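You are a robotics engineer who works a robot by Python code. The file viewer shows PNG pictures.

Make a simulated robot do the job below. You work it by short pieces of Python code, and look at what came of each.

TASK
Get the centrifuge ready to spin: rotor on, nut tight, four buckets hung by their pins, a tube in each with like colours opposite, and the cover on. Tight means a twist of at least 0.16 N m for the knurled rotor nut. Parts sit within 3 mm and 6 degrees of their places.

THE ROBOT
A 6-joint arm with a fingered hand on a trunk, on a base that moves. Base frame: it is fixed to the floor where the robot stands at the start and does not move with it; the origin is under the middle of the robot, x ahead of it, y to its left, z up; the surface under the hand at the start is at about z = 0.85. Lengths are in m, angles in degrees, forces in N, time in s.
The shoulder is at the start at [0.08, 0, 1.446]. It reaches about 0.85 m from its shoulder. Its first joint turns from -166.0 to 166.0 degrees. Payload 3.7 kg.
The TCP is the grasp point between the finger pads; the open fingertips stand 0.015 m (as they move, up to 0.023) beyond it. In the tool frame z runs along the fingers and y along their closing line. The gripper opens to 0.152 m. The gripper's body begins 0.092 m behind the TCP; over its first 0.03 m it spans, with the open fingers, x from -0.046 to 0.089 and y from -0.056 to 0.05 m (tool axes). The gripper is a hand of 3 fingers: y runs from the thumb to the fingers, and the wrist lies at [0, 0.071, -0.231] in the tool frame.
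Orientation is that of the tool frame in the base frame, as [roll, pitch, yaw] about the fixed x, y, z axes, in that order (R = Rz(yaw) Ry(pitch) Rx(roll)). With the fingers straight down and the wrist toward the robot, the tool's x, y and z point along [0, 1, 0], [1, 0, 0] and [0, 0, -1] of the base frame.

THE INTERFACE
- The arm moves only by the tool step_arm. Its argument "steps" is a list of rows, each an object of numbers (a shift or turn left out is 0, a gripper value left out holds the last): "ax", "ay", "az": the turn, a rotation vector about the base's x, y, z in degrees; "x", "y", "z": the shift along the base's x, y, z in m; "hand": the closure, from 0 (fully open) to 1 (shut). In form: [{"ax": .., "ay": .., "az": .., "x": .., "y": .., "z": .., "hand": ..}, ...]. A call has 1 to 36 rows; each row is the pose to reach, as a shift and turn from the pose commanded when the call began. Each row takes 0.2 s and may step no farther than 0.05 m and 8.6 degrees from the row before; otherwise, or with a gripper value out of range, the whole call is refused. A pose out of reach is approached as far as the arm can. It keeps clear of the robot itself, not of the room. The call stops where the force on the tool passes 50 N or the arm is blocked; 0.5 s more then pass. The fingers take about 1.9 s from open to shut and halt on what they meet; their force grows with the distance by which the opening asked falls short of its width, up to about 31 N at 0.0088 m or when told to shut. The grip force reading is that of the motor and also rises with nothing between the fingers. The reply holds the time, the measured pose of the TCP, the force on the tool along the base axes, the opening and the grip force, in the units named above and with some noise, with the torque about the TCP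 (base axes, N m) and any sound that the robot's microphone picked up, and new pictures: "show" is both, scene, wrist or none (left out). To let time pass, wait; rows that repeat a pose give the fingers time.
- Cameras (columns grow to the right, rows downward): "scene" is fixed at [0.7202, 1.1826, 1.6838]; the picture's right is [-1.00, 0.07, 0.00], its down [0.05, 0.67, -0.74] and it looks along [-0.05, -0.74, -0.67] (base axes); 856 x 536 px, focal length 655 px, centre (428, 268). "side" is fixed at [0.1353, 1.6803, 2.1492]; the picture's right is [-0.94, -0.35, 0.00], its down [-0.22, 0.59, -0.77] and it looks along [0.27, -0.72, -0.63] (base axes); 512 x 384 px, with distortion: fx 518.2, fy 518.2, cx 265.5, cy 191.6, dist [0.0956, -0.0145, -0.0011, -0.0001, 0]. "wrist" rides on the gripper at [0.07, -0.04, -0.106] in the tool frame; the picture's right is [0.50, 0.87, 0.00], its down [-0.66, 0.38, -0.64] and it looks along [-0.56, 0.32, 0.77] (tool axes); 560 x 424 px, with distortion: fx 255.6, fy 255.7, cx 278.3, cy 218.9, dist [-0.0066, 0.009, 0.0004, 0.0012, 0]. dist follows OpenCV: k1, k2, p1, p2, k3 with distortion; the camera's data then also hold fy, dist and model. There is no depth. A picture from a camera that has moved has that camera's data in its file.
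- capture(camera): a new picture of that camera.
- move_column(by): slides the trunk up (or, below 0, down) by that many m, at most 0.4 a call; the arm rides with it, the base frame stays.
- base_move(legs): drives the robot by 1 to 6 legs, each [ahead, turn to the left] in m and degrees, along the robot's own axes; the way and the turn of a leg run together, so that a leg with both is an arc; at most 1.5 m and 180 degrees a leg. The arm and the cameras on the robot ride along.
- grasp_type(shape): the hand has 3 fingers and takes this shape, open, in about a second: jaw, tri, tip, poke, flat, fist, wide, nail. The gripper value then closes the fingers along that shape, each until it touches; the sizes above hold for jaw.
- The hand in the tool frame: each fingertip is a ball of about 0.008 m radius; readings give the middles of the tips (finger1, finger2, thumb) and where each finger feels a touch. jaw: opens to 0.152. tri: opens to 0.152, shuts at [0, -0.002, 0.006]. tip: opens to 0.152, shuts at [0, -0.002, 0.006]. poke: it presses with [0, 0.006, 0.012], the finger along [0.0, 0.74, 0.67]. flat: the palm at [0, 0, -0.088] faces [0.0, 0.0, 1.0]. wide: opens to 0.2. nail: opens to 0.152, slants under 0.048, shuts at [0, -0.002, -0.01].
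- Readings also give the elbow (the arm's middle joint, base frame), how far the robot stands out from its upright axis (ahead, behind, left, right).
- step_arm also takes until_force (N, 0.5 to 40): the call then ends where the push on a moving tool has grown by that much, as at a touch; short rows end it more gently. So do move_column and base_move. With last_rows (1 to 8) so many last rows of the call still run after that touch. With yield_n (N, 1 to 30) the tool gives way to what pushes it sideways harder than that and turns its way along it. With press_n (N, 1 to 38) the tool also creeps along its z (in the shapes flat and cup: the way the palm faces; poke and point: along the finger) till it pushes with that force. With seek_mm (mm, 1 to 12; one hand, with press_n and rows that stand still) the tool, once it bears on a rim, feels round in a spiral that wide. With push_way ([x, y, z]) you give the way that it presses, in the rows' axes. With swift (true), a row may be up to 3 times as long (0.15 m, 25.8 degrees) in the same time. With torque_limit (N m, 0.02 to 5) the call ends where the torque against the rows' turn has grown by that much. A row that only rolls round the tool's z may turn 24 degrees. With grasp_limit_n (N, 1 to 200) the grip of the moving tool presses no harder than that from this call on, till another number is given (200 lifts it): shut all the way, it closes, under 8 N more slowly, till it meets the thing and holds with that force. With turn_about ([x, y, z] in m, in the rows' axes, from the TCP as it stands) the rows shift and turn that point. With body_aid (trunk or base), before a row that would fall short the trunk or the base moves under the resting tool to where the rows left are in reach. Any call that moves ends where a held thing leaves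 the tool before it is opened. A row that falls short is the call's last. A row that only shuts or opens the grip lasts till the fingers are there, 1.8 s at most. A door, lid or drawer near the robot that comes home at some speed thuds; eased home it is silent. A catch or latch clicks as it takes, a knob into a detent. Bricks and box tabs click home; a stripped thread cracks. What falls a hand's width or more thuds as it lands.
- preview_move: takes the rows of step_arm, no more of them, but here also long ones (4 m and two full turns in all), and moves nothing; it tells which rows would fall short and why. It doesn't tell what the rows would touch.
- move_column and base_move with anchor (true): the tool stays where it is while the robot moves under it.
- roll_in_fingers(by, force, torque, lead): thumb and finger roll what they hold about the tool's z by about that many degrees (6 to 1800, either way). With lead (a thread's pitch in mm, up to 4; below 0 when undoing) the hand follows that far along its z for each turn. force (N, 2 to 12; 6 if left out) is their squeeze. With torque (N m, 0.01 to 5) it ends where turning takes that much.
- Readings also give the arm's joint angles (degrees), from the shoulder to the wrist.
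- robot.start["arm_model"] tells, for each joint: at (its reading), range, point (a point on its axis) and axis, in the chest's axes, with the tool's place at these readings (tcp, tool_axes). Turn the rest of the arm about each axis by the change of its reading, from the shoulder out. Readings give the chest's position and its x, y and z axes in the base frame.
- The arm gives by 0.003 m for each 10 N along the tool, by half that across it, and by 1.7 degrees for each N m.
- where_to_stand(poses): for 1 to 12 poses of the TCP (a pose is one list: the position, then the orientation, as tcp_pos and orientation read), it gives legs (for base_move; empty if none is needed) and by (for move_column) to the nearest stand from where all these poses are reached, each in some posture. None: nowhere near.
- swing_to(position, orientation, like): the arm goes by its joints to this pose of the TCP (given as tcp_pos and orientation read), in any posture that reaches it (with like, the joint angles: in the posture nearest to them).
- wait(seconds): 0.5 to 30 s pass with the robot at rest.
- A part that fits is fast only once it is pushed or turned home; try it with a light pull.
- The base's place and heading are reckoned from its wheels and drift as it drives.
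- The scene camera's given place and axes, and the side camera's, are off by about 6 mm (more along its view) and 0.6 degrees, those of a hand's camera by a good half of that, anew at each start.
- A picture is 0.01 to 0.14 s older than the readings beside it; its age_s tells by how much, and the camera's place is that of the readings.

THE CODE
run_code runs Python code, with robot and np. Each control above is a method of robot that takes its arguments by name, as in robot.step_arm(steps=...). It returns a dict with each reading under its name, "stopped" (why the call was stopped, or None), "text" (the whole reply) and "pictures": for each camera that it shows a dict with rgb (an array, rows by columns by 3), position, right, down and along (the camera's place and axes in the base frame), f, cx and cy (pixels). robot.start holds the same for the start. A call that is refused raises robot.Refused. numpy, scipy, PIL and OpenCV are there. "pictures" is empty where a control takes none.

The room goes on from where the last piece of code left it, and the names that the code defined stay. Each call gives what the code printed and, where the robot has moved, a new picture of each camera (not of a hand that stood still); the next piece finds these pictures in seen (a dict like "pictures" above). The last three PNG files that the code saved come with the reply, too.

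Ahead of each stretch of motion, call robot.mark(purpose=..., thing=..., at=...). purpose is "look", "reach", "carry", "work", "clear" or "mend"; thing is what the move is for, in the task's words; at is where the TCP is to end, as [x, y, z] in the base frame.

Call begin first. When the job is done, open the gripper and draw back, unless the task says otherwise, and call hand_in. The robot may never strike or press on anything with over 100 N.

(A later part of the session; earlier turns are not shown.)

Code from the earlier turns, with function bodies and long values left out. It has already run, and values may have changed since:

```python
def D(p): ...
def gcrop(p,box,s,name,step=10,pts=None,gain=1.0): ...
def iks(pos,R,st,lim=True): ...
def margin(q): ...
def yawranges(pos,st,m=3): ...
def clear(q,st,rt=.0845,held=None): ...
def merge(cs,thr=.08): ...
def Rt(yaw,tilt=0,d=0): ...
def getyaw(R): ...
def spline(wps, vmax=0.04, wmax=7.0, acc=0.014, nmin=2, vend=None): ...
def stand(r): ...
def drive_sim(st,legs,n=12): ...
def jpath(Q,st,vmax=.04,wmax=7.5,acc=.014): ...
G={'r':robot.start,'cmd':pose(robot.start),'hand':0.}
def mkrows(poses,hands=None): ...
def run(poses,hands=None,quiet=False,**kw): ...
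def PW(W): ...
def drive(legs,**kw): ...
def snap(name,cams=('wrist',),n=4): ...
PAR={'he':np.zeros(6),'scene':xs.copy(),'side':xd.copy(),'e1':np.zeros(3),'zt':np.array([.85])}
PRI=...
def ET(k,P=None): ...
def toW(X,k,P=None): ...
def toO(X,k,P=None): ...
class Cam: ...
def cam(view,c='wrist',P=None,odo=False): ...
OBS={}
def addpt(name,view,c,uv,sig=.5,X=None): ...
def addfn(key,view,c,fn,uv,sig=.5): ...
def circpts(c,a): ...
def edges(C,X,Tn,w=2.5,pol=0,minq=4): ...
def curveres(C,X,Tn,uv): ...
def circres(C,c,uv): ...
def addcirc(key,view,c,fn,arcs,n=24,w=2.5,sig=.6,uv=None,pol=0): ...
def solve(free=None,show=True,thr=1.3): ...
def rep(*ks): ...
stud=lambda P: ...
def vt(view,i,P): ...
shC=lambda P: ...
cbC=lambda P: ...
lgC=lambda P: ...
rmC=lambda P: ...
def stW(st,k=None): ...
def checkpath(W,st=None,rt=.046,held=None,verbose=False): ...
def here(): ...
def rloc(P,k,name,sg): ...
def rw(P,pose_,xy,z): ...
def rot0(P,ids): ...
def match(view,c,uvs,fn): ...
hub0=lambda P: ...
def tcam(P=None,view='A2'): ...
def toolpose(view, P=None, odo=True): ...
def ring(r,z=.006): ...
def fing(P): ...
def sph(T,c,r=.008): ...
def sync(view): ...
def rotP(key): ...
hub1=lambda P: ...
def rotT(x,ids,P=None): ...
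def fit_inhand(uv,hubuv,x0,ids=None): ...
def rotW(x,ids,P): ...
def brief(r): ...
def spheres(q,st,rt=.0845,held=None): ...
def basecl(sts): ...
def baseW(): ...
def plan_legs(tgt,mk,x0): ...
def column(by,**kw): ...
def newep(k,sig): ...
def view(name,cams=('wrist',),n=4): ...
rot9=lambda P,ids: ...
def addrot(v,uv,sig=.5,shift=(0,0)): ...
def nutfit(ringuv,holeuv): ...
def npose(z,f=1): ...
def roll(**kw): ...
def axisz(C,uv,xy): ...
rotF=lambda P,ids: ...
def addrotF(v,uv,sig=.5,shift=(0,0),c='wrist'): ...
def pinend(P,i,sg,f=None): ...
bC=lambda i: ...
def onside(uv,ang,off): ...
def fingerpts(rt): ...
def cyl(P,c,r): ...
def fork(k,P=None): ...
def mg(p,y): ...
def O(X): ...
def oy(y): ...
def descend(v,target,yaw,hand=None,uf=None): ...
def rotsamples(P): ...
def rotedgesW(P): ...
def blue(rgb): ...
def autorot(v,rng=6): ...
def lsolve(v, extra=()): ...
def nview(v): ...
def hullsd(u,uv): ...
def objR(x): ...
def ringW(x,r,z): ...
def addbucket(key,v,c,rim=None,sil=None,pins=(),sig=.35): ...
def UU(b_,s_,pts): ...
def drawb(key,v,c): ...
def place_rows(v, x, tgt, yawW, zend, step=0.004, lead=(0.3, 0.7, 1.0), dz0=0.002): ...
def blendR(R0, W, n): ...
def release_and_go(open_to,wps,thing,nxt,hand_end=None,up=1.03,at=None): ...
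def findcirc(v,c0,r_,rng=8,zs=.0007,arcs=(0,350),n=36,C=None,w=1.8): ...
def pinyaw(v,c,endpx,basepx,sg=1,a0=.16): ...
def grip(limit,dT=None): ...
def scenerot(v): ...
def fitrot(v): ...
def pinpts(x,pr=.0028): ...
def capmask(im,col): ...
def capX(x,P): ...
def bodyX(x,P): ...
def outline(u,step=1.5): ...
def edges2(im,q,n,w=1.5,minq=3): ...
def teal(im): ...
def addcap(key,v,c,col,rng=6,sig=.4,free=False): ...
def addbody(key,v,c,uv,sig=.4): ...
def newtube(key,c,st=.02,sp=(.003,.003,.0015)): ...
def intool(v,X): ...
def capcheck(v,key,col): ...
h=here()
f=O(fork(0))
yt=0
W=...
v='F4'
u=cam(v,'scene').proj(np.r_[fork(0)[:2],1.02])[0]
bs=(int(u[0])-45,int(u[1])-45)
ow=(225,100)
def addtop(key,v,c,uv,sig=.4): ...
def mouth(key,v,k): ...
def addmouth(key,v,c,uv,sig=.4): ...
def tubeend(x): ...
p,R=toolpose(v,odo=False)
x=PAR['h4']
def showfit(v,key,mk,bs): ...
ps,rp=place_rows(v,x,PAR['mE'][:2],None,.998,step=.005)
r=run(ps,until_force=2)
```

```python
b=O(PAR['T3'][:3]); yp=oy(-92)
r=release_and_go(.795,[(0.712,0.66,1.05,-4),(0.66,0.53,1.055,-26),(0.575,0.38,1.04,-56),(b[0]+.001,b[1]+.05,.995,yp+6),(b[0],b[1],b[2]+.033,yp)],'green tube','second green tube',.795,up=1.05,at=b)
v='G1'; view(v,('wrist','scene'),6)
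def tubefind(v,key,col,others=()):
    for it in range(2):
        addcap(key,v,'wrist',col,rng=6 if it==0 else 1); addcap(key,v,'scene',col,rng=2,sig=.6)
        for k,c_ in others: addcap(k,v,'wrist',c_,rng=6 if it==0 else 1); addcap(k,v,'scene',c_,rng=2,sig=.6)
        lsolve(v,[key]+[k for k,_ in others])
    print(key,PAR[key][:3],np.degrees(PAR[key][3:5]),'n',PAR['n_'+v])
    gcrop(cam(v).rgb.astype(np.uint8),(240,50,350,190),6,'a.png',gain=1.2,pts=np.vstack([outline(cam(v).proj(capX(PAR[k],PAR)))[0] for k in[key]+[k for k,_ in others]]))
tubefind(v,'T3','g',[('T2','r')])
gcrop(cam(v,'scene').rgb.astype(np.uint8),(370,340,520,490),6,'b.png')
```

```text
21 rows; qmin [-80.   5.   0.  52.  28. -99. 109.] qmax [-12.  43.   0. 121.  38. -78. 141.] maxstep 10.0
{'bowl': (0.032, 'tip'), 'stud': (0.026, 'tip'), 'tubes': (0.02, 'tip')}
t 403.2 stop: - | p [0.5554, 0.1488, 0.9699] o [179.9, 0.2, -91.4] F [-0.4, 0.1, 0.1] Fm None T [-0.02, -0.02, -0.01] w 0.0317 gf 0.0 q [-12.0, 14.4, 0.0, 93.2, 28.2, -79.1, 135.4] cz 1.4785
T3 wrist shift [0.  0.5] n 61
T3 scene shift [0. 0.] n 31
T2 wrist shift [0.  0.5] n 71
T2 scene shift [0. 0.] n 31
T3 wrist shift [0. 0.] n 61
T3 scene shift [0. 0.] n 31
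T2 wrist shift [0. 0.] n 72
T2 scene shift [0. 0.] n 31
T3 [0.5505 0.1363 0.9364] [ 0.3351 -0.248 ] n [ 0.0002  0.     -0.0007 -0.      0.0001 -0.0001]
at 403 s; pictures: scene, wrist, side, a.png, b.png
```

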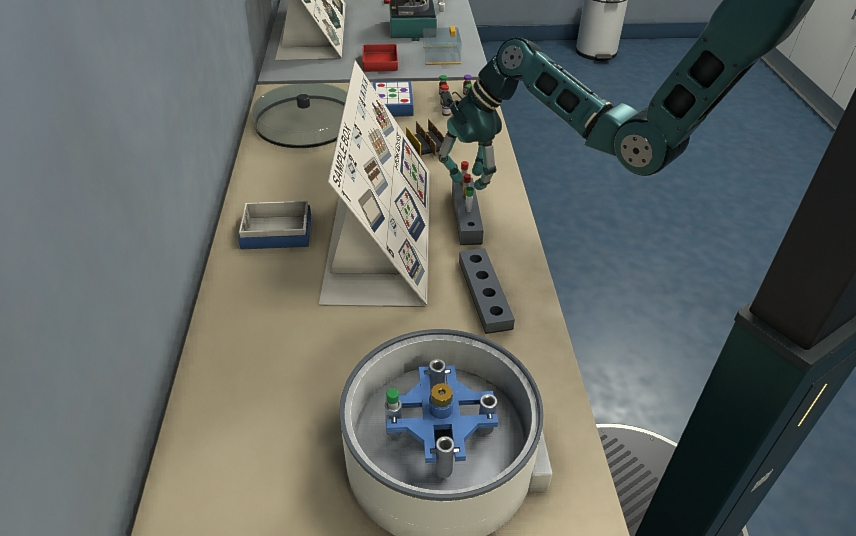

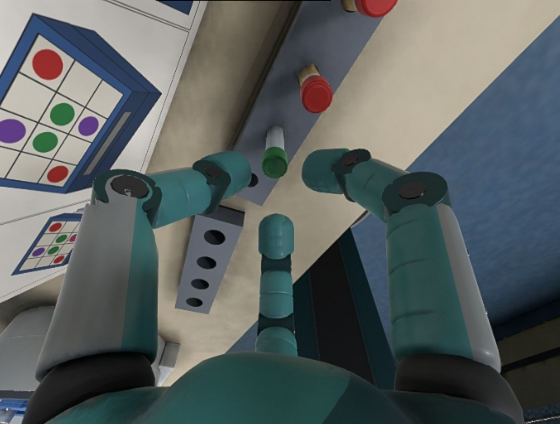

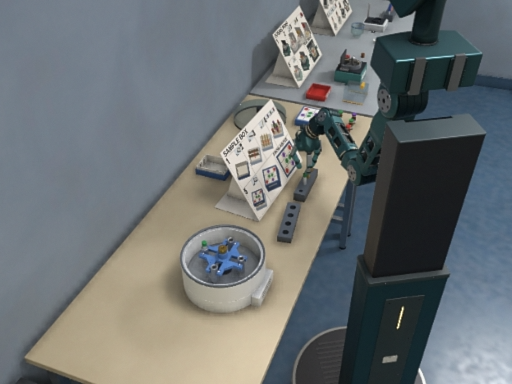

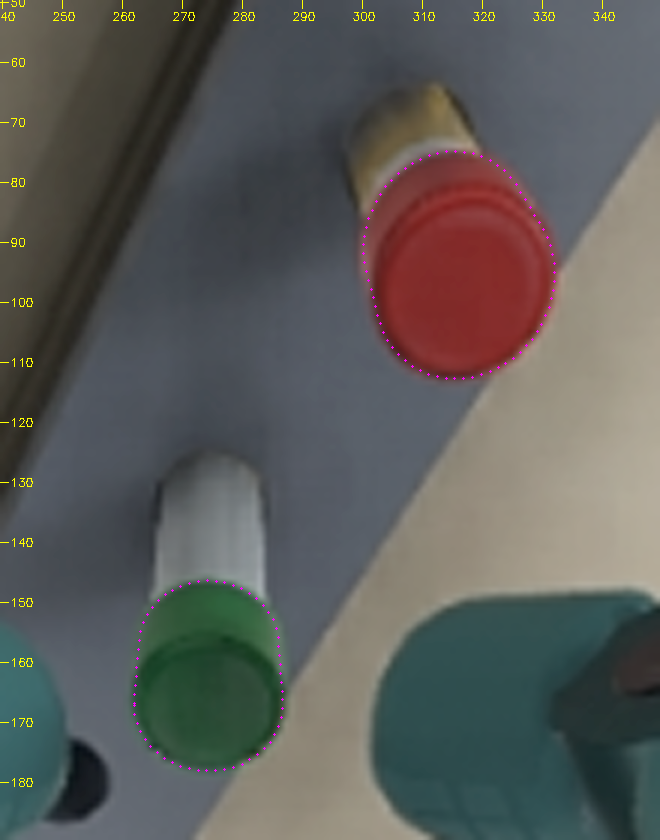

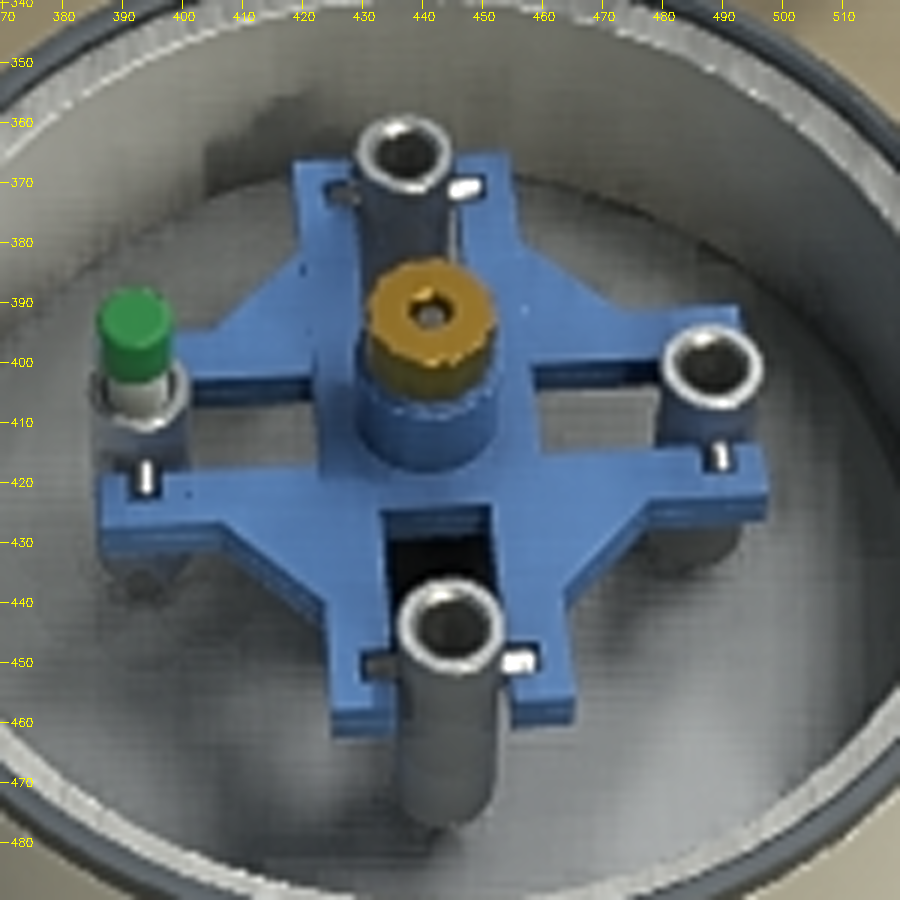

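```python
def picktube(v,key,col,yaw):
    descend(v,O(PAR[key][:3])+[0,0,-.0005],oy(yaw))
    view(v+'d',('wrist',),4); d=capcheck(v+'d',key,col)
    if np.hypot(d[0],d[1])>.002: return False
    r=grip(8); print(r['fingertips'],r['touch'])
    return all(t is not None and len(t)==3 for t in r['touch']) and .008<r['gripper_width']<.017
def hovertube(v,k):
    global bs
    view(v,('wrist','scene'),6); fitrot(v)
    gcrop(cam(v).rgb.astype(np.uint8),(225,100,335,225),8,'a.png',gain=1.2)
    u=cam(v,'scene').proj(np.r_[fork(k)[:2],1.02])[0]; bs=(int(u[0])-45,int(u[1])-45); print(bs)
    gcrop(cam(v,'scene').rgb.astype(np.uint8),(bs[0],bs[1],bs[0]+90,bs[1]+90),10,'b.png')
if picktube('G1','T3','g',-92):
    h=here(); f=O(fork(2)); yt=-18
    W=spline([h,(h[0],h[1],h[2]+.045,h[3]),(h[0]+.002,h[1]+.03,1.025,h[3]+7),(0.565,0.38,1.072,-58),(0.58,0.55,1.088,-32),(f[0]-.002,f[1]-.028,1.084,yt-3),(f[0],f[1],1.071,yt)],vmax=.04,acc=.007,vend=.007)
    qs=checkpath(W,rt=.02,held=(.008,.02,.04,.06,.077))
    robot.mark(purpose='carry',thing='green tube',at=[float(f[0]),float(f[1]),1.001])
    r=run(PW(W)); print(r['fingertips'],r['touch'])
    v='G2'; hovertube(v,2)
```

```text
t 404.5 stop: - | p [0.5549, 0.1489, 0.9353] o [179.8, 0.2, -91.4] F [0.4, -0.1, 0.0] Fm None T [-0.01, 0.0, 0.01] w 0.0317 gf 0.0 q [-12.3, 13.8, 0.0, 86.5, 28.9, -72.7, 132.1] cz 1.4785
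c_G1d wrist shift [ 1. -1.] n 71
c_G1d wrist shift [-0.5  0.5] n 75
cap top in tool [ 0.0016 -0.0005 -0.0017] tilt [ 0.147  -0.0903]
t 405.8 stop: - | p [0.5551, 0.1488, 0.9357] o [179.8, 0.2, -91.4] F [-0.5, 0.7, 0.7] Fm [-0.21, -0.01, 0.17] T [0.03, -0.02, 0.01] w 0.0106 gf 8.2 q [-12.3, 13.8, 0.0, 86.6, 28.9, -72.7, 132.1] cz 1.4785
     touch: [[0.0067, 0.0042, 0.006], [-0.0068, 0.003, 0.0065], [0.0001, -0.008, 0.0061]]
[[0.0122, 0.0067, 0.007], [-0.0123, 0.0072, 0.0064], [0.0004, -0.0136, 0.0057]] [[0.0067, 0.0042, 0.006], [-0.0068, 0.003, 0.0065], [0.0001, -0.008, 0.0061]]
21 rows; qmin [ -88.    7.    0.   87.   26. -106.  132.] qmax [-12.  22.   0. 128.  31. -73. 149.] maxstep 7.0
{'table': (0.012, 'held'), 'bowl': (0.033, 'held'), 'stud': (0.047, 'held'), 'tubes': (-0.009, 'tip')}
t 410.5 stop: - | p [0.5959, 0.6837, 1.0708] o [179.6, 0.4, -18.0] F [0.8, -0.6, -0.2] Fm None T [-0.02, 0.01, 0.04] w 0.0107 gf 7.7 q [-88.1, 22.4, 0.0, 103.9, 26.6, -95.0, 146.4] cz 1.4785
     touch: [[0.0065, 0.0045, 0.0061], [-0.0068, 0.0032, 0.006], [0.0002, -0.0076, 0.0058]]
[[0.0122, 0.0067, 0.007], [-0.0107, 0.0066, 0.0059], [0.0004, -0.0136, 0.0057]] [[0.0065, 0.0045, 0.0061], [-0.0068, 0.0032, 0.006], [0.0002, -0.0076, 0.0058]]
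rotor edges 127 shift [1. 2.] rms px 0.3 n [ 0.0007  0.0008  0.0005 -0.0003  0.0006  0.0001]
rotor [0.6567 0.6705 0.9661] yaw -0.656461303038726 n [ 0.0008  0.0007  0.0004 -0.0004  0.0005  0.0002] scene edges 103
(445, 335)
at 410 s; pictures: scene, wrist, side, a.png, b.png
```

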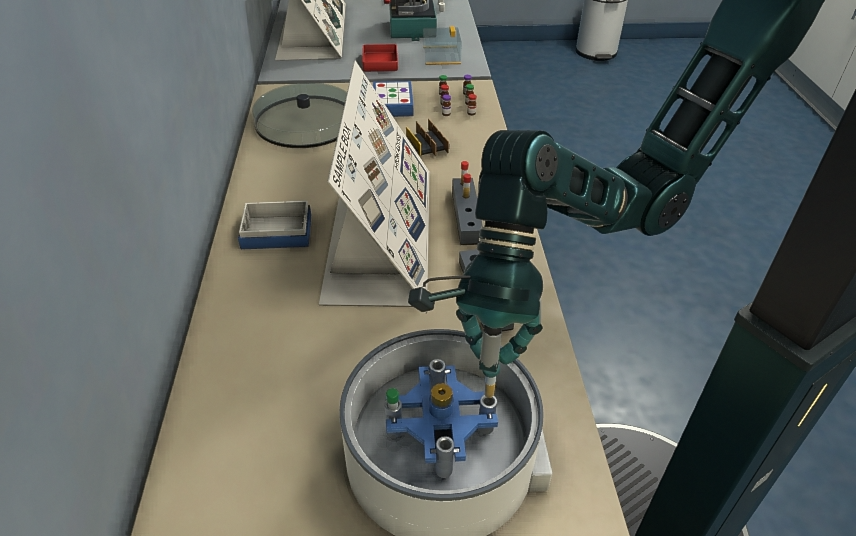

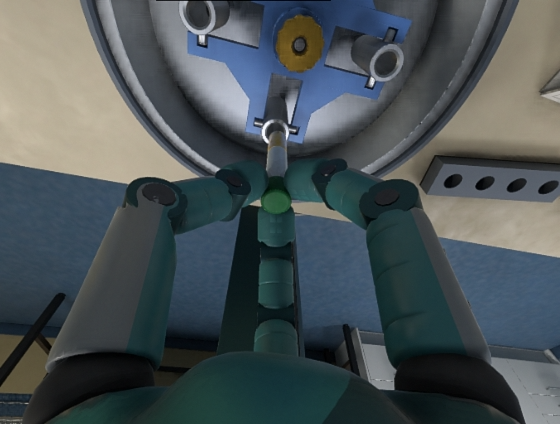

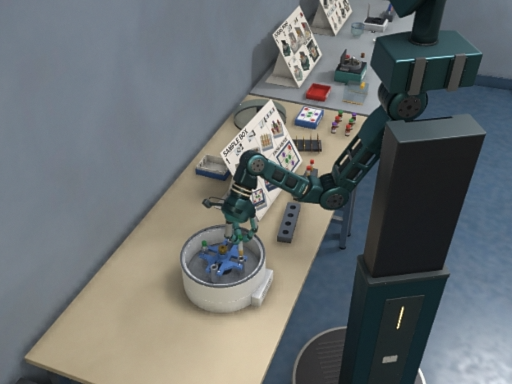

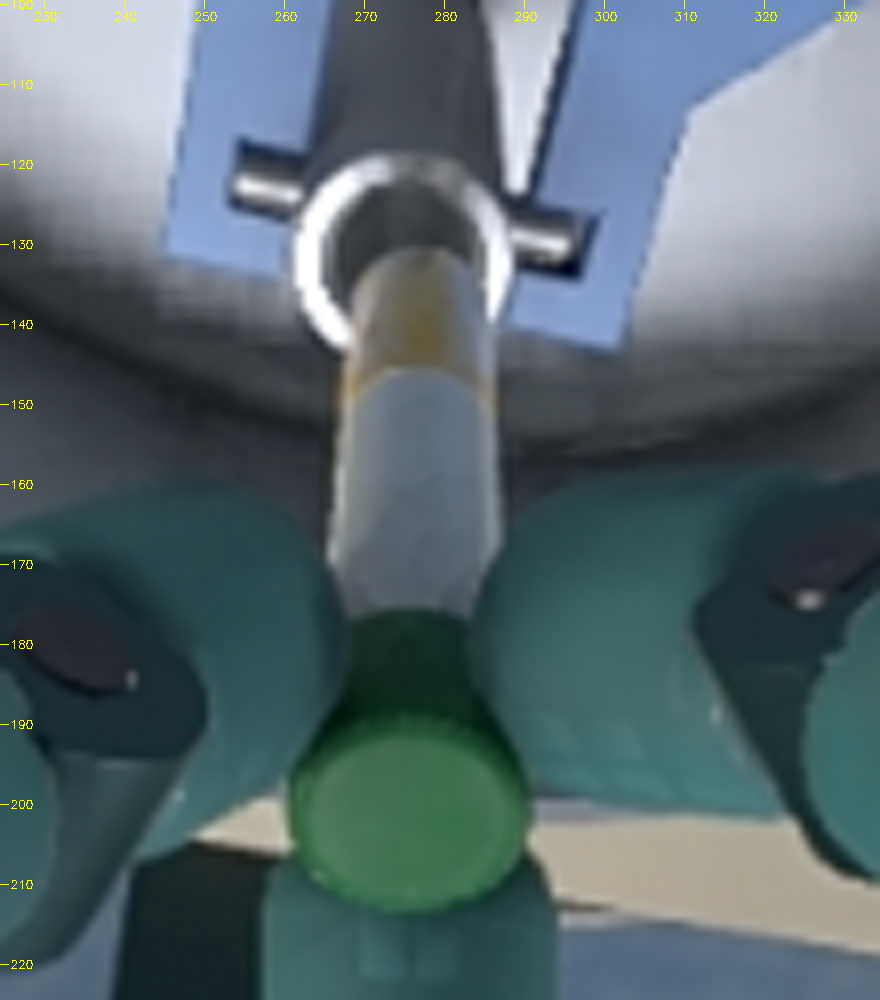

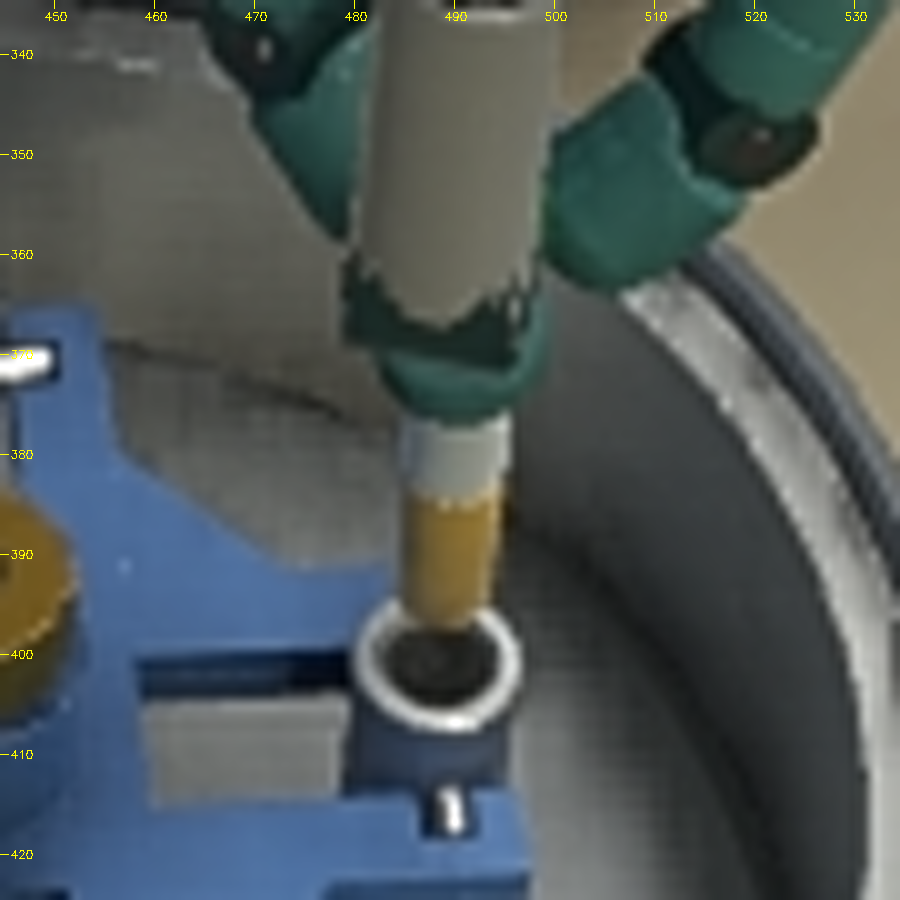

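```python
def fitinsert(v,key,mk,k,capw,bodyw,bodys,mw,ms,nxt):
    p,R=toolpose(v,odo=False); newtube(key,p+R@[.0005,.0005,-.001],st=.06,sp=(.0015,.0015,.0012))
    addtop(key,v,'wrist',UU(ow,8,capw)); addbody(key,v,'wrist',UU(ow,8,bodyw)); addbody(key,v,'scene',UU(bs,10,bodys),sig=.45)
    mouth(mk,v,k); addmouth(mk,v,'wrist',UU(ow,8,mw)); addmouth(mk,v,'scene',UU(bs,10,ms),sig=.45)
    s=lsolve(v,[key,mk,'tu','rF']); x=PAR[key]; e=tubeend(x)
    print('top',x[:3],'tilt',np.degrees(x[3:5]),'end',e,'L',PAR['tu'][3],'mouth',PAR[mk][:3],'fork',fork(k),'in tool',intool(v,x[:3]),'res',np.abs(s.fun).max())
    if np.hypot(*(e[:2]-PAR[mk][:2]))>.005 or np.abs(np.degrees(x[3:5])).max()>4 or e[2]<.988 or np.abs(s.fun).max()>4:
        showfit(v,key,mk,bs); return
    ps,rp=place_rows(v,x,PAR[mk][:2],None,.998,step=.005)
    r=run(ps,until_force=2); print(r['fingertips'],r['touch'])
    view(nxt,('wrist','scene'),5)
    gcrop(cam(nxt).rgb.astype(np.uint8),(205,110,345,250),6,'a.png',gain=1.3)
    gcrop(cam(nxt,'scene').rgb.astype(np.uint8),(370,340,520,490),6,'b.png')
fitinsert(v,'h3','mW',2,
 [(410,913),(288,812),(531,812),(322,880),(497,880),(410,608)],
 [(425,246),(385,255),(458,256),(360,285),(478,285),(349,330),(490,340),(340,410),(498,410),(334,480),(501,480),(329,545),(502,530)],
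 [(400,440),(401,520),(400,580),(511,440),(503,510),(494,580),(445,630),(412,615),(480,612)],
 [(405,152),(294,260),(514,265),(325,190),(485,188),(315,322),(503,312)],
 [(353,660),(522,662),(440,733),(378,612),(502,615),(380,712),(500,710)],'G3')
```

```text
top [0.5955 0.6713 1.0719] tilt [-0.5261  0.3356] end [0.595  0.6705 0.9902] L 0.08171622753139007 mouth [0.5944 0.672  0.9793] fork [0.5947 0.6713 0.9661] in tool [-0.0001 -0.     -0.0008] res 2.509741530479914
t 414.6 stop: stopped in row 17: the force on the tool changed by as much as was ask | p [0.5971, 0.685, 1.0022] o [-179.8, 0.2, -18.0] F [-0.8, 0.0, 2.2] Fm None T [-0.04, 0.02, 0.02] w 0.012 gf 7.6 q [-88.1, 17.6, 0.0, 95.3, 26.9, -82.3, 140.1] cz 1.4784
     touch: [[0.0072, 0.0038, 0.0058], [-0.0061, 0.0032, 0.0065], [0.0008, -0.0078, 0.0063]]
[[0.0122, 0.0067, 0.007], [-0.0107, 0.0066, 0.0059], [0.0004, -0.0136, 0.0057]] [[0.0072, 0.0038, 0.0058], [-0.0061, 0.0032, 0.0065], [0.0008, -0.0078, 0.0063]]
at 415 s; pictures: scene, wrist, side, a.png, b.png
```

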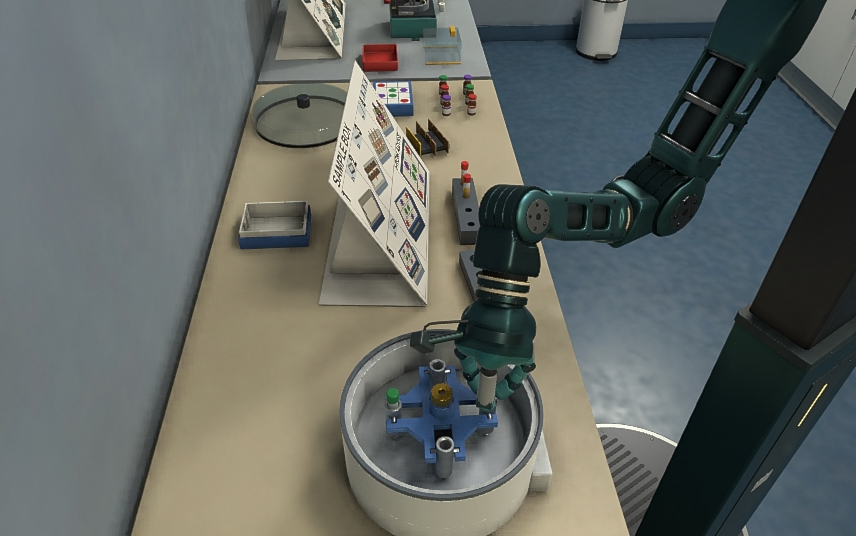

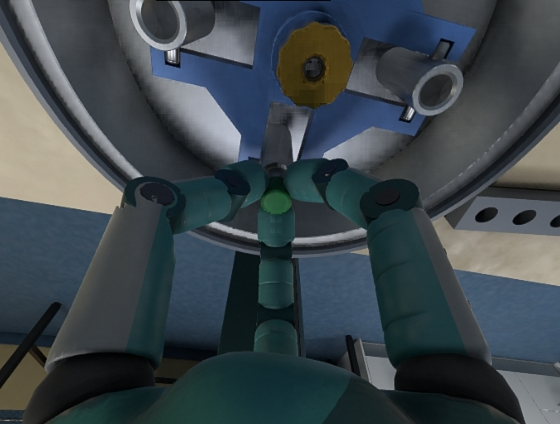

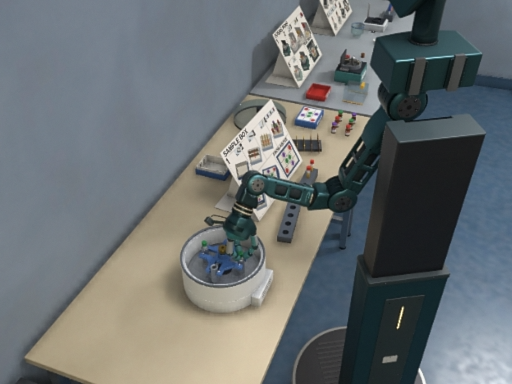

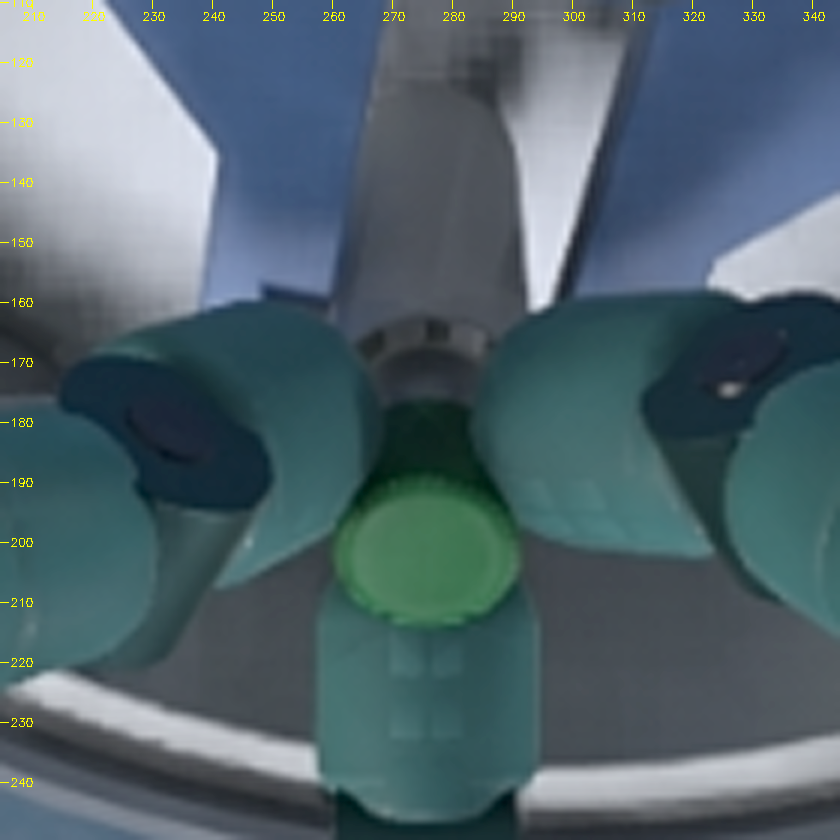

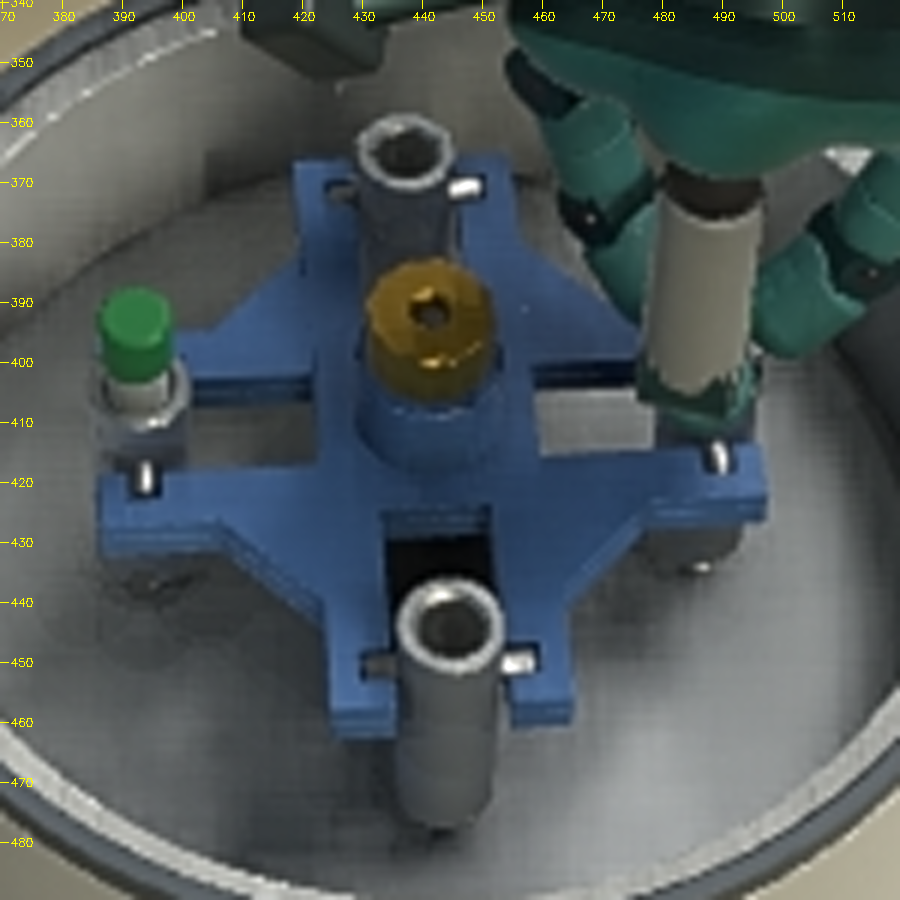

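```python
b=O(PAR['T2'][:3]); yp=oy(-92)
r=release_and_go(.795,[(0.592,0.66,1.048,-22),(0.578,0.52,1.05,-40),(0.562,0.34,1.03,-64),(b[0]+.001,b[1]+.05,.992,yp+5),(b[0],b[1],b[2]+.033,yp)],'green tube','red tube',.795,up=1.05,at=b)
v='H1'; view(v,('wrist','scene'),6)
tubefind(v,'T2','r',[('T1','r')])
gcrop(cam(v,'scene').rgb.astype(np.uint8),(370,340,520,490),6,'b.png')
```

```text
21 rows; qmin [-88.   4.   0.  84.  25. -97. 130.] qmax [ -8.  20.   0. 124.  31. -78. 148.] maxstep 7.0
{'bowl': (0.034, 'tip'), 'stud': (0.031, 'tip'), 'tubes': (0.02, 'tip')}
t 420.8 stop: - | p [0.5547, 0.1005, 0.97] o [-179.9, 0.0, -91.3] F [-0.1, -0.6, 0.4] Fm None T [0.02, 0.02, 0.01] w 0.0308 gf 0.0 q [-7.5, 20.2, 0.0, 84.0, 30.7, -78.1, 129.9] cz 1.4785
T2 wrist shift [ 1.5 -3.5] n 63
T2 scene shift [-0.5  0.5] n 27
T1 wrist shift [ 1.5 -2.5] n 72
T1 scene shift [0. 0.] n 30
T2 wrist shift [0. 0.] n 62
T2 scene shift [-0.5  0.5] n 27
T1 wrist shift [0. 0.] n 73
T1 scene shift [0.  0.5] n 30
T2 [0.55   0.0893 0.9357] [0.3106 0.8493] n [-0.0002  0.0013  0.0003  0.0008  0.0002  0.0001]
at 421 s; pictures: scene, wrist, side, a.png, b.png
```

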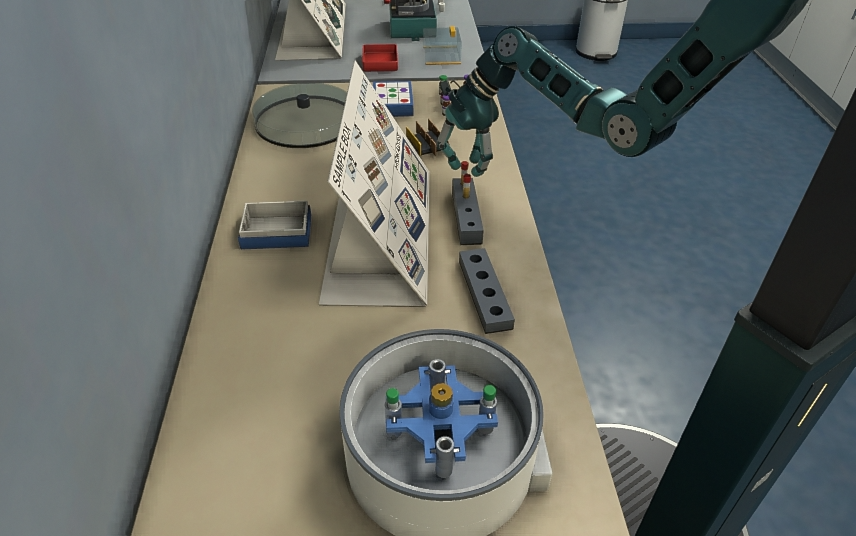

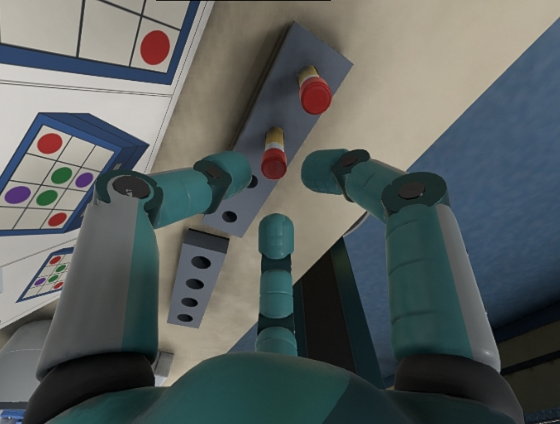

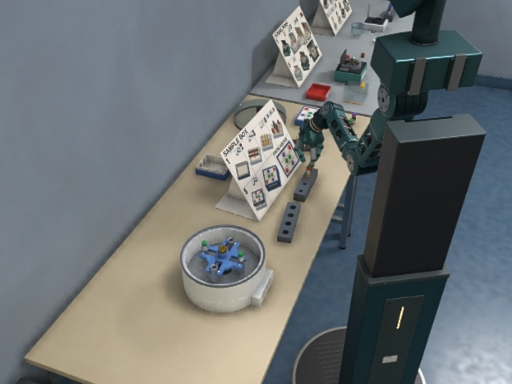

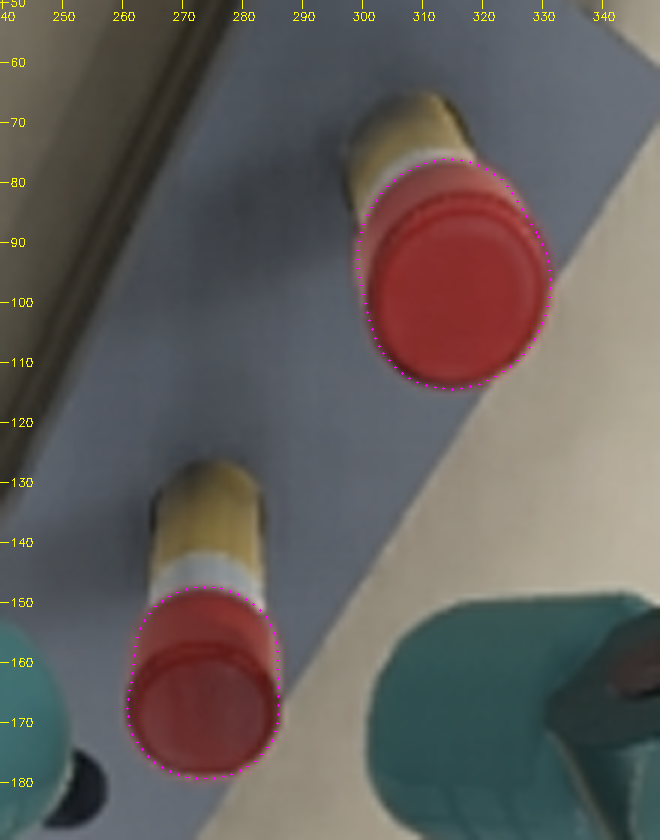

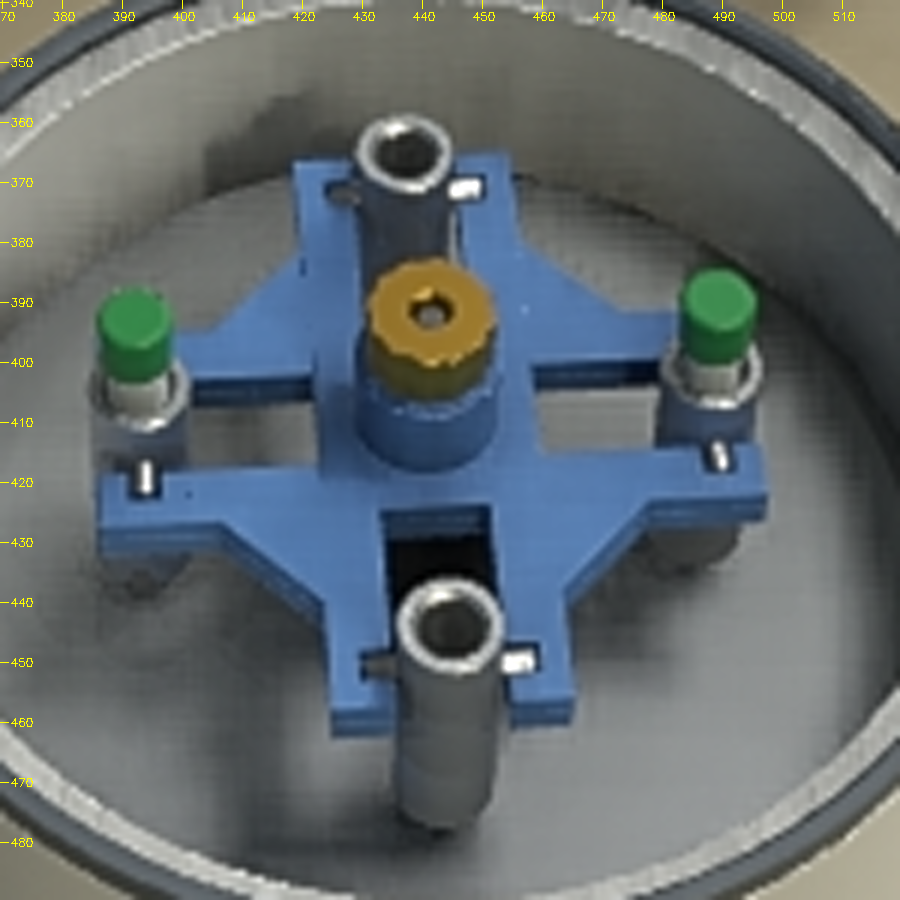

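```python
if picktube('H1','T2','r',-92):
    h=here(); f=O(fork(1)); yt=-14
    W=spline([h,(h[0],h[1],h[2]+.045,h[3]),(h[0]+.002,h[1]+.03,1.025,h[3]+6),(0.575,0.36,1.078,-58),(0.615,0.57,1.103,-32),(f[0]-.014,f[1]-.05,1.103,yt-5),(f[0]-.002,f[1]-.01,1.09,yt-1),(f[0],f[1],1.071,yt)],vmax=.04,acc=.007,vend=.007)
    qs=checkpath(W,rt=.02,held=(.008,.02,.04,.06,.077))
    robot.mark(purpose='carry',thing='red tube',at=[float(f[0]),float(f[1]),1.001])
    r=run(PW(W)); print(r['fingertips'],r['touch'])
    v='H2'; hovertube(v,1)
```

```text
t 422.1 stop: - | p [0.555, 0.1018, 0.9363] o [-179.8, 0.0, -91.3] F [-0.6, 0.4, 0.1] Fm None T [0.01, 0.02, -0.02] w 0.0308 gf 0.0 q [-7.8, 20.1, 0.0, 77.0, 31.6, -71.9, 126.2] cz 1.4785
c_H1d wrist shift [-1.  2.] n 74
c_H1d wrist shift [-0.5  0.5] n 74
cap top in tool [-0.0003  0.0001 -0.    ] tilt [-0.0066  0.0178]
t 423.6 stop: - | p [0.5549, 0.1019, 0.9363] o [-179.8, 0.0, -91.3] F [-0.5, 0.2, 0.7] Fm [-0.04, 0.2, 0.41] T [-0.03, 0.01, 0.03] w 0.0109 gf 7.6 q [-7.8, 20.0, 0.0, 77.1, 31.6, -71.9, 126.2] cz 1.4785
     touch: [[0.0071, 0.0042, 0.0061], [-0.0074, 0.0036, 0.006], [0.0, -0.0088, 0.0061]]
[[0.0121, 0.0064, 0.0049], [-0.0118, 0.0065, 0.0065], [-0.0007, -0.0149, 0.0057]] [[0.0071, 0.0042, 0.0061], [-0.0074, 0.0036, 0.006], [0.0, -0.0088, 0.0061]]
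25 rows; qmin [ -91.   10.    0.   78.   27. -106.  127.] qmax [ -8.  36.   0. 126.  33. -72. 150.] maxstep 7.0
{'table': (0.011, 'held'), 'bowl': (0.049, 'held'), 'stud': (0.026, 'held'), 'tubes': (-0.01, 'tip')}
t 429.1 stop: - | p [0.658, 0.7459, 1.0719] o [179.9, -0.2, -14.0] F [-0.2, -0.3, -0.9] Fm None T [-0.02, 0.02, 0.01] w 0.0113 gf 7.8 q [-90.9, 35.9, 0.0, 79.5, 26.9, -85.3, 140.2] cz 1.4785
     touch: [[0.0074, 0.004, 0.0058], [-0.0071, 0.0034, 0.0061], [0.0003, -0.0084, 0.0054]]
[[0.0121, 0.0064, 0.0049], [-0.0118, 0.0065, 0.0065], [-0.0007, -0.0149, 0.0057]] [[0.0074, 0.004, 0.0058], [-0.0071, 0.0034, 0.0061], [0.0003, -0.0084, 0.0054]]
rotor edges 119 shift [0. 0.] rms px 0.29 n [-0.0005 -0.0004 -0.0005  0.0003 -0.0006  0.0009]
rotor [0.6568 0.6705 0.9662] yaw -0.7439003757322966 n [-0.0003 -0.0004 -0.0004  0.0002 -0.0002  0.0001] scene edges 64
(400, 379)
at 429 s; pictures: scene, wrist, side, a.png, b.png
```

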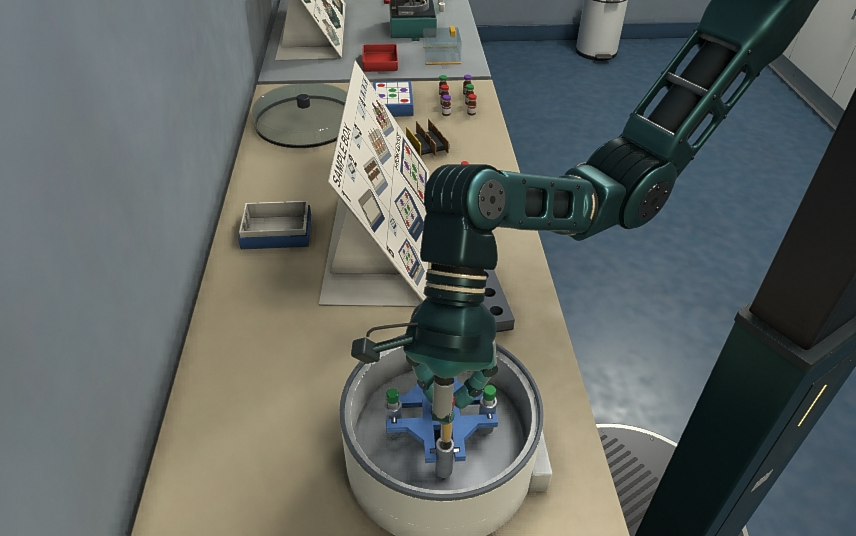

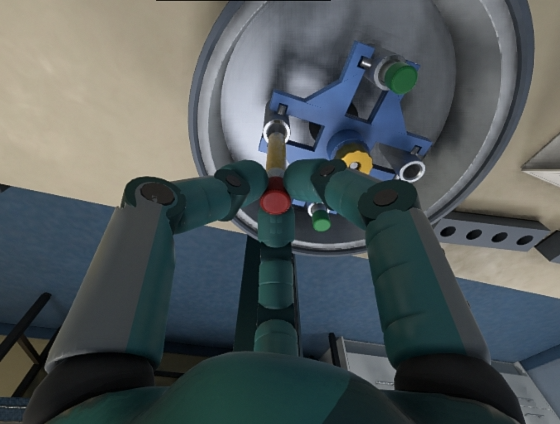

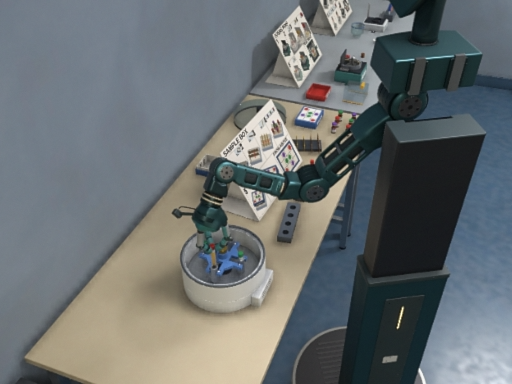

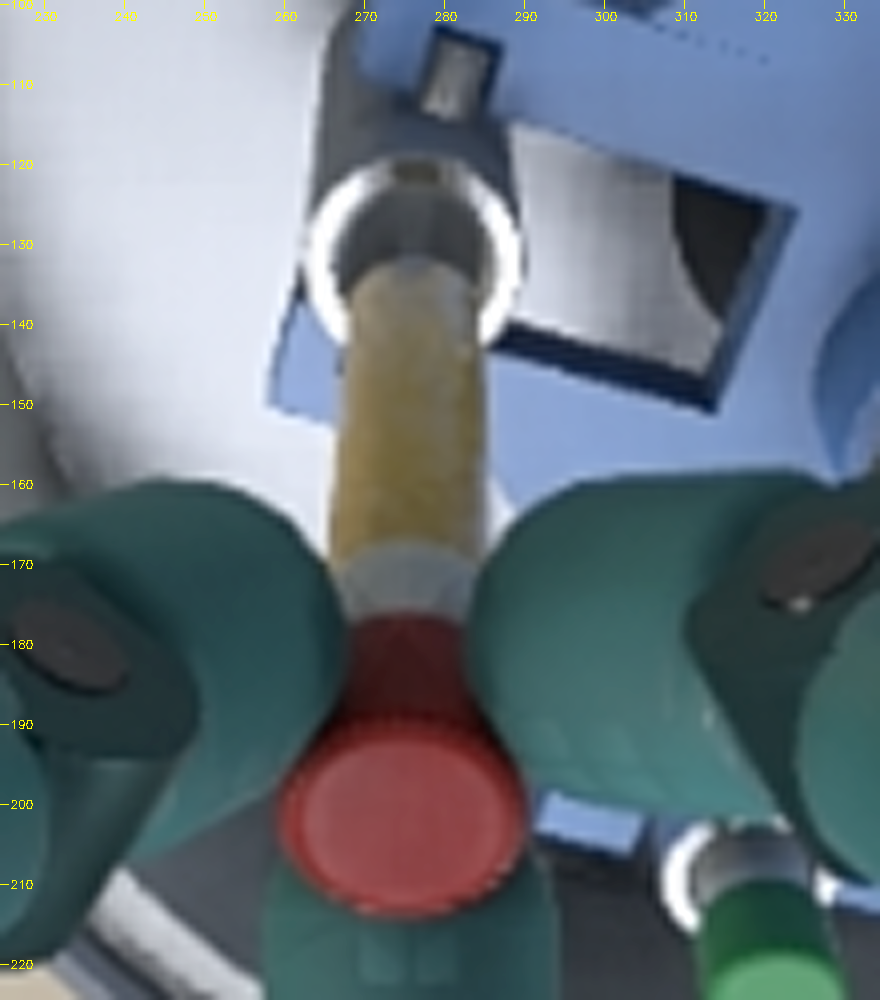

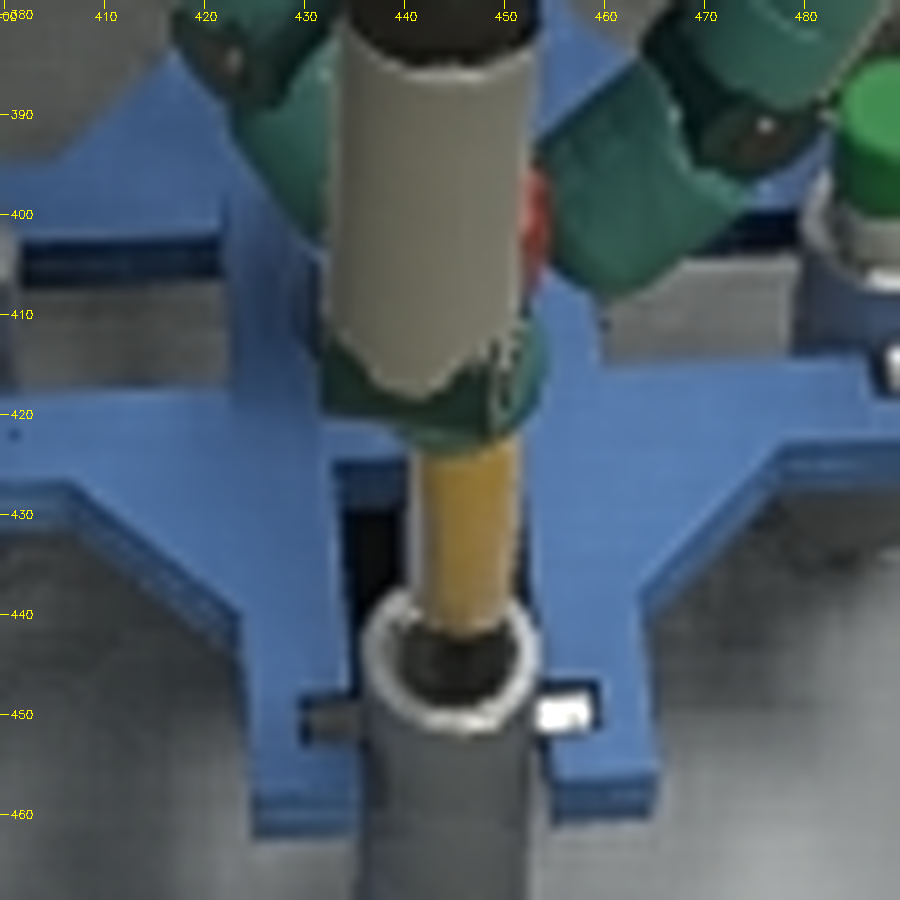

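```python
fitinsert(v,'h2','mN',1,
 [(403,918),(280,815),(526,815),(314,883),(492,883),(403,611)],
 [(413,255),(380,263),(448,264),(355,292),(470,292),(346,340),(480,340),(339,410),(486,410),(332,490),(489,480),(328,545),(489,530)],
 [(408,480),(409,530),(410,585),(523,470),(521,530),(516,585),(465,637),(428,622),(497,620)],
 [(415,155),(304,260),(524,260),(335,190),(495,188),(325,322),(508,320)],
 [(363,655),(541,655),(452,735),(388,602),(520,607),(390,712),(515,710)],'H3')
```

```text
top [0.6569 0.7331 1.0715] tilt [-0.4585 -0.0019] end [0.6569 0.7325 0.9896] L 0.08190564715262841 mouth [0.6574 0.7326 0.9792] fork [0.6575 0.7326 0.9663] in tool [-0.0008 -0.0001 -0.0005] res 1.51707941888801
t 433.2 stop: stopped in row 17: the force on the tool changed by as much as was ask | p [0.6587, 0.7463, 1.0016] o [-179.5, -0.2, -14.1] F [0.0, 0.4, 1.2] Fm None T [-0.01, 0.0, -0.04] w 0.0126 gf 8.4 q [-90.6, 33.0, 0.0, 69.2, 28.6, -73.4, 133.7] cz 1.4784
     touch: [[0.0069, 0.0041, 0.0067], [-0.0069, 0.0037, 0.0061], [-0.0003, -0.0085, 0.0049]]
[[0.0121, 0.0064, 0.0049], [-0.0118, 0.0065, 0.0065], [-0.0007, -0.0149, 0.0057]] [[0.0069, 0.0041, 0.0067], [-0.0069, 0.0037, 0.0061], [-0.0003, -0.0085, 0.0049]]
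at 433 s; pictures: scene, wrist, side, a.png, b.png
```

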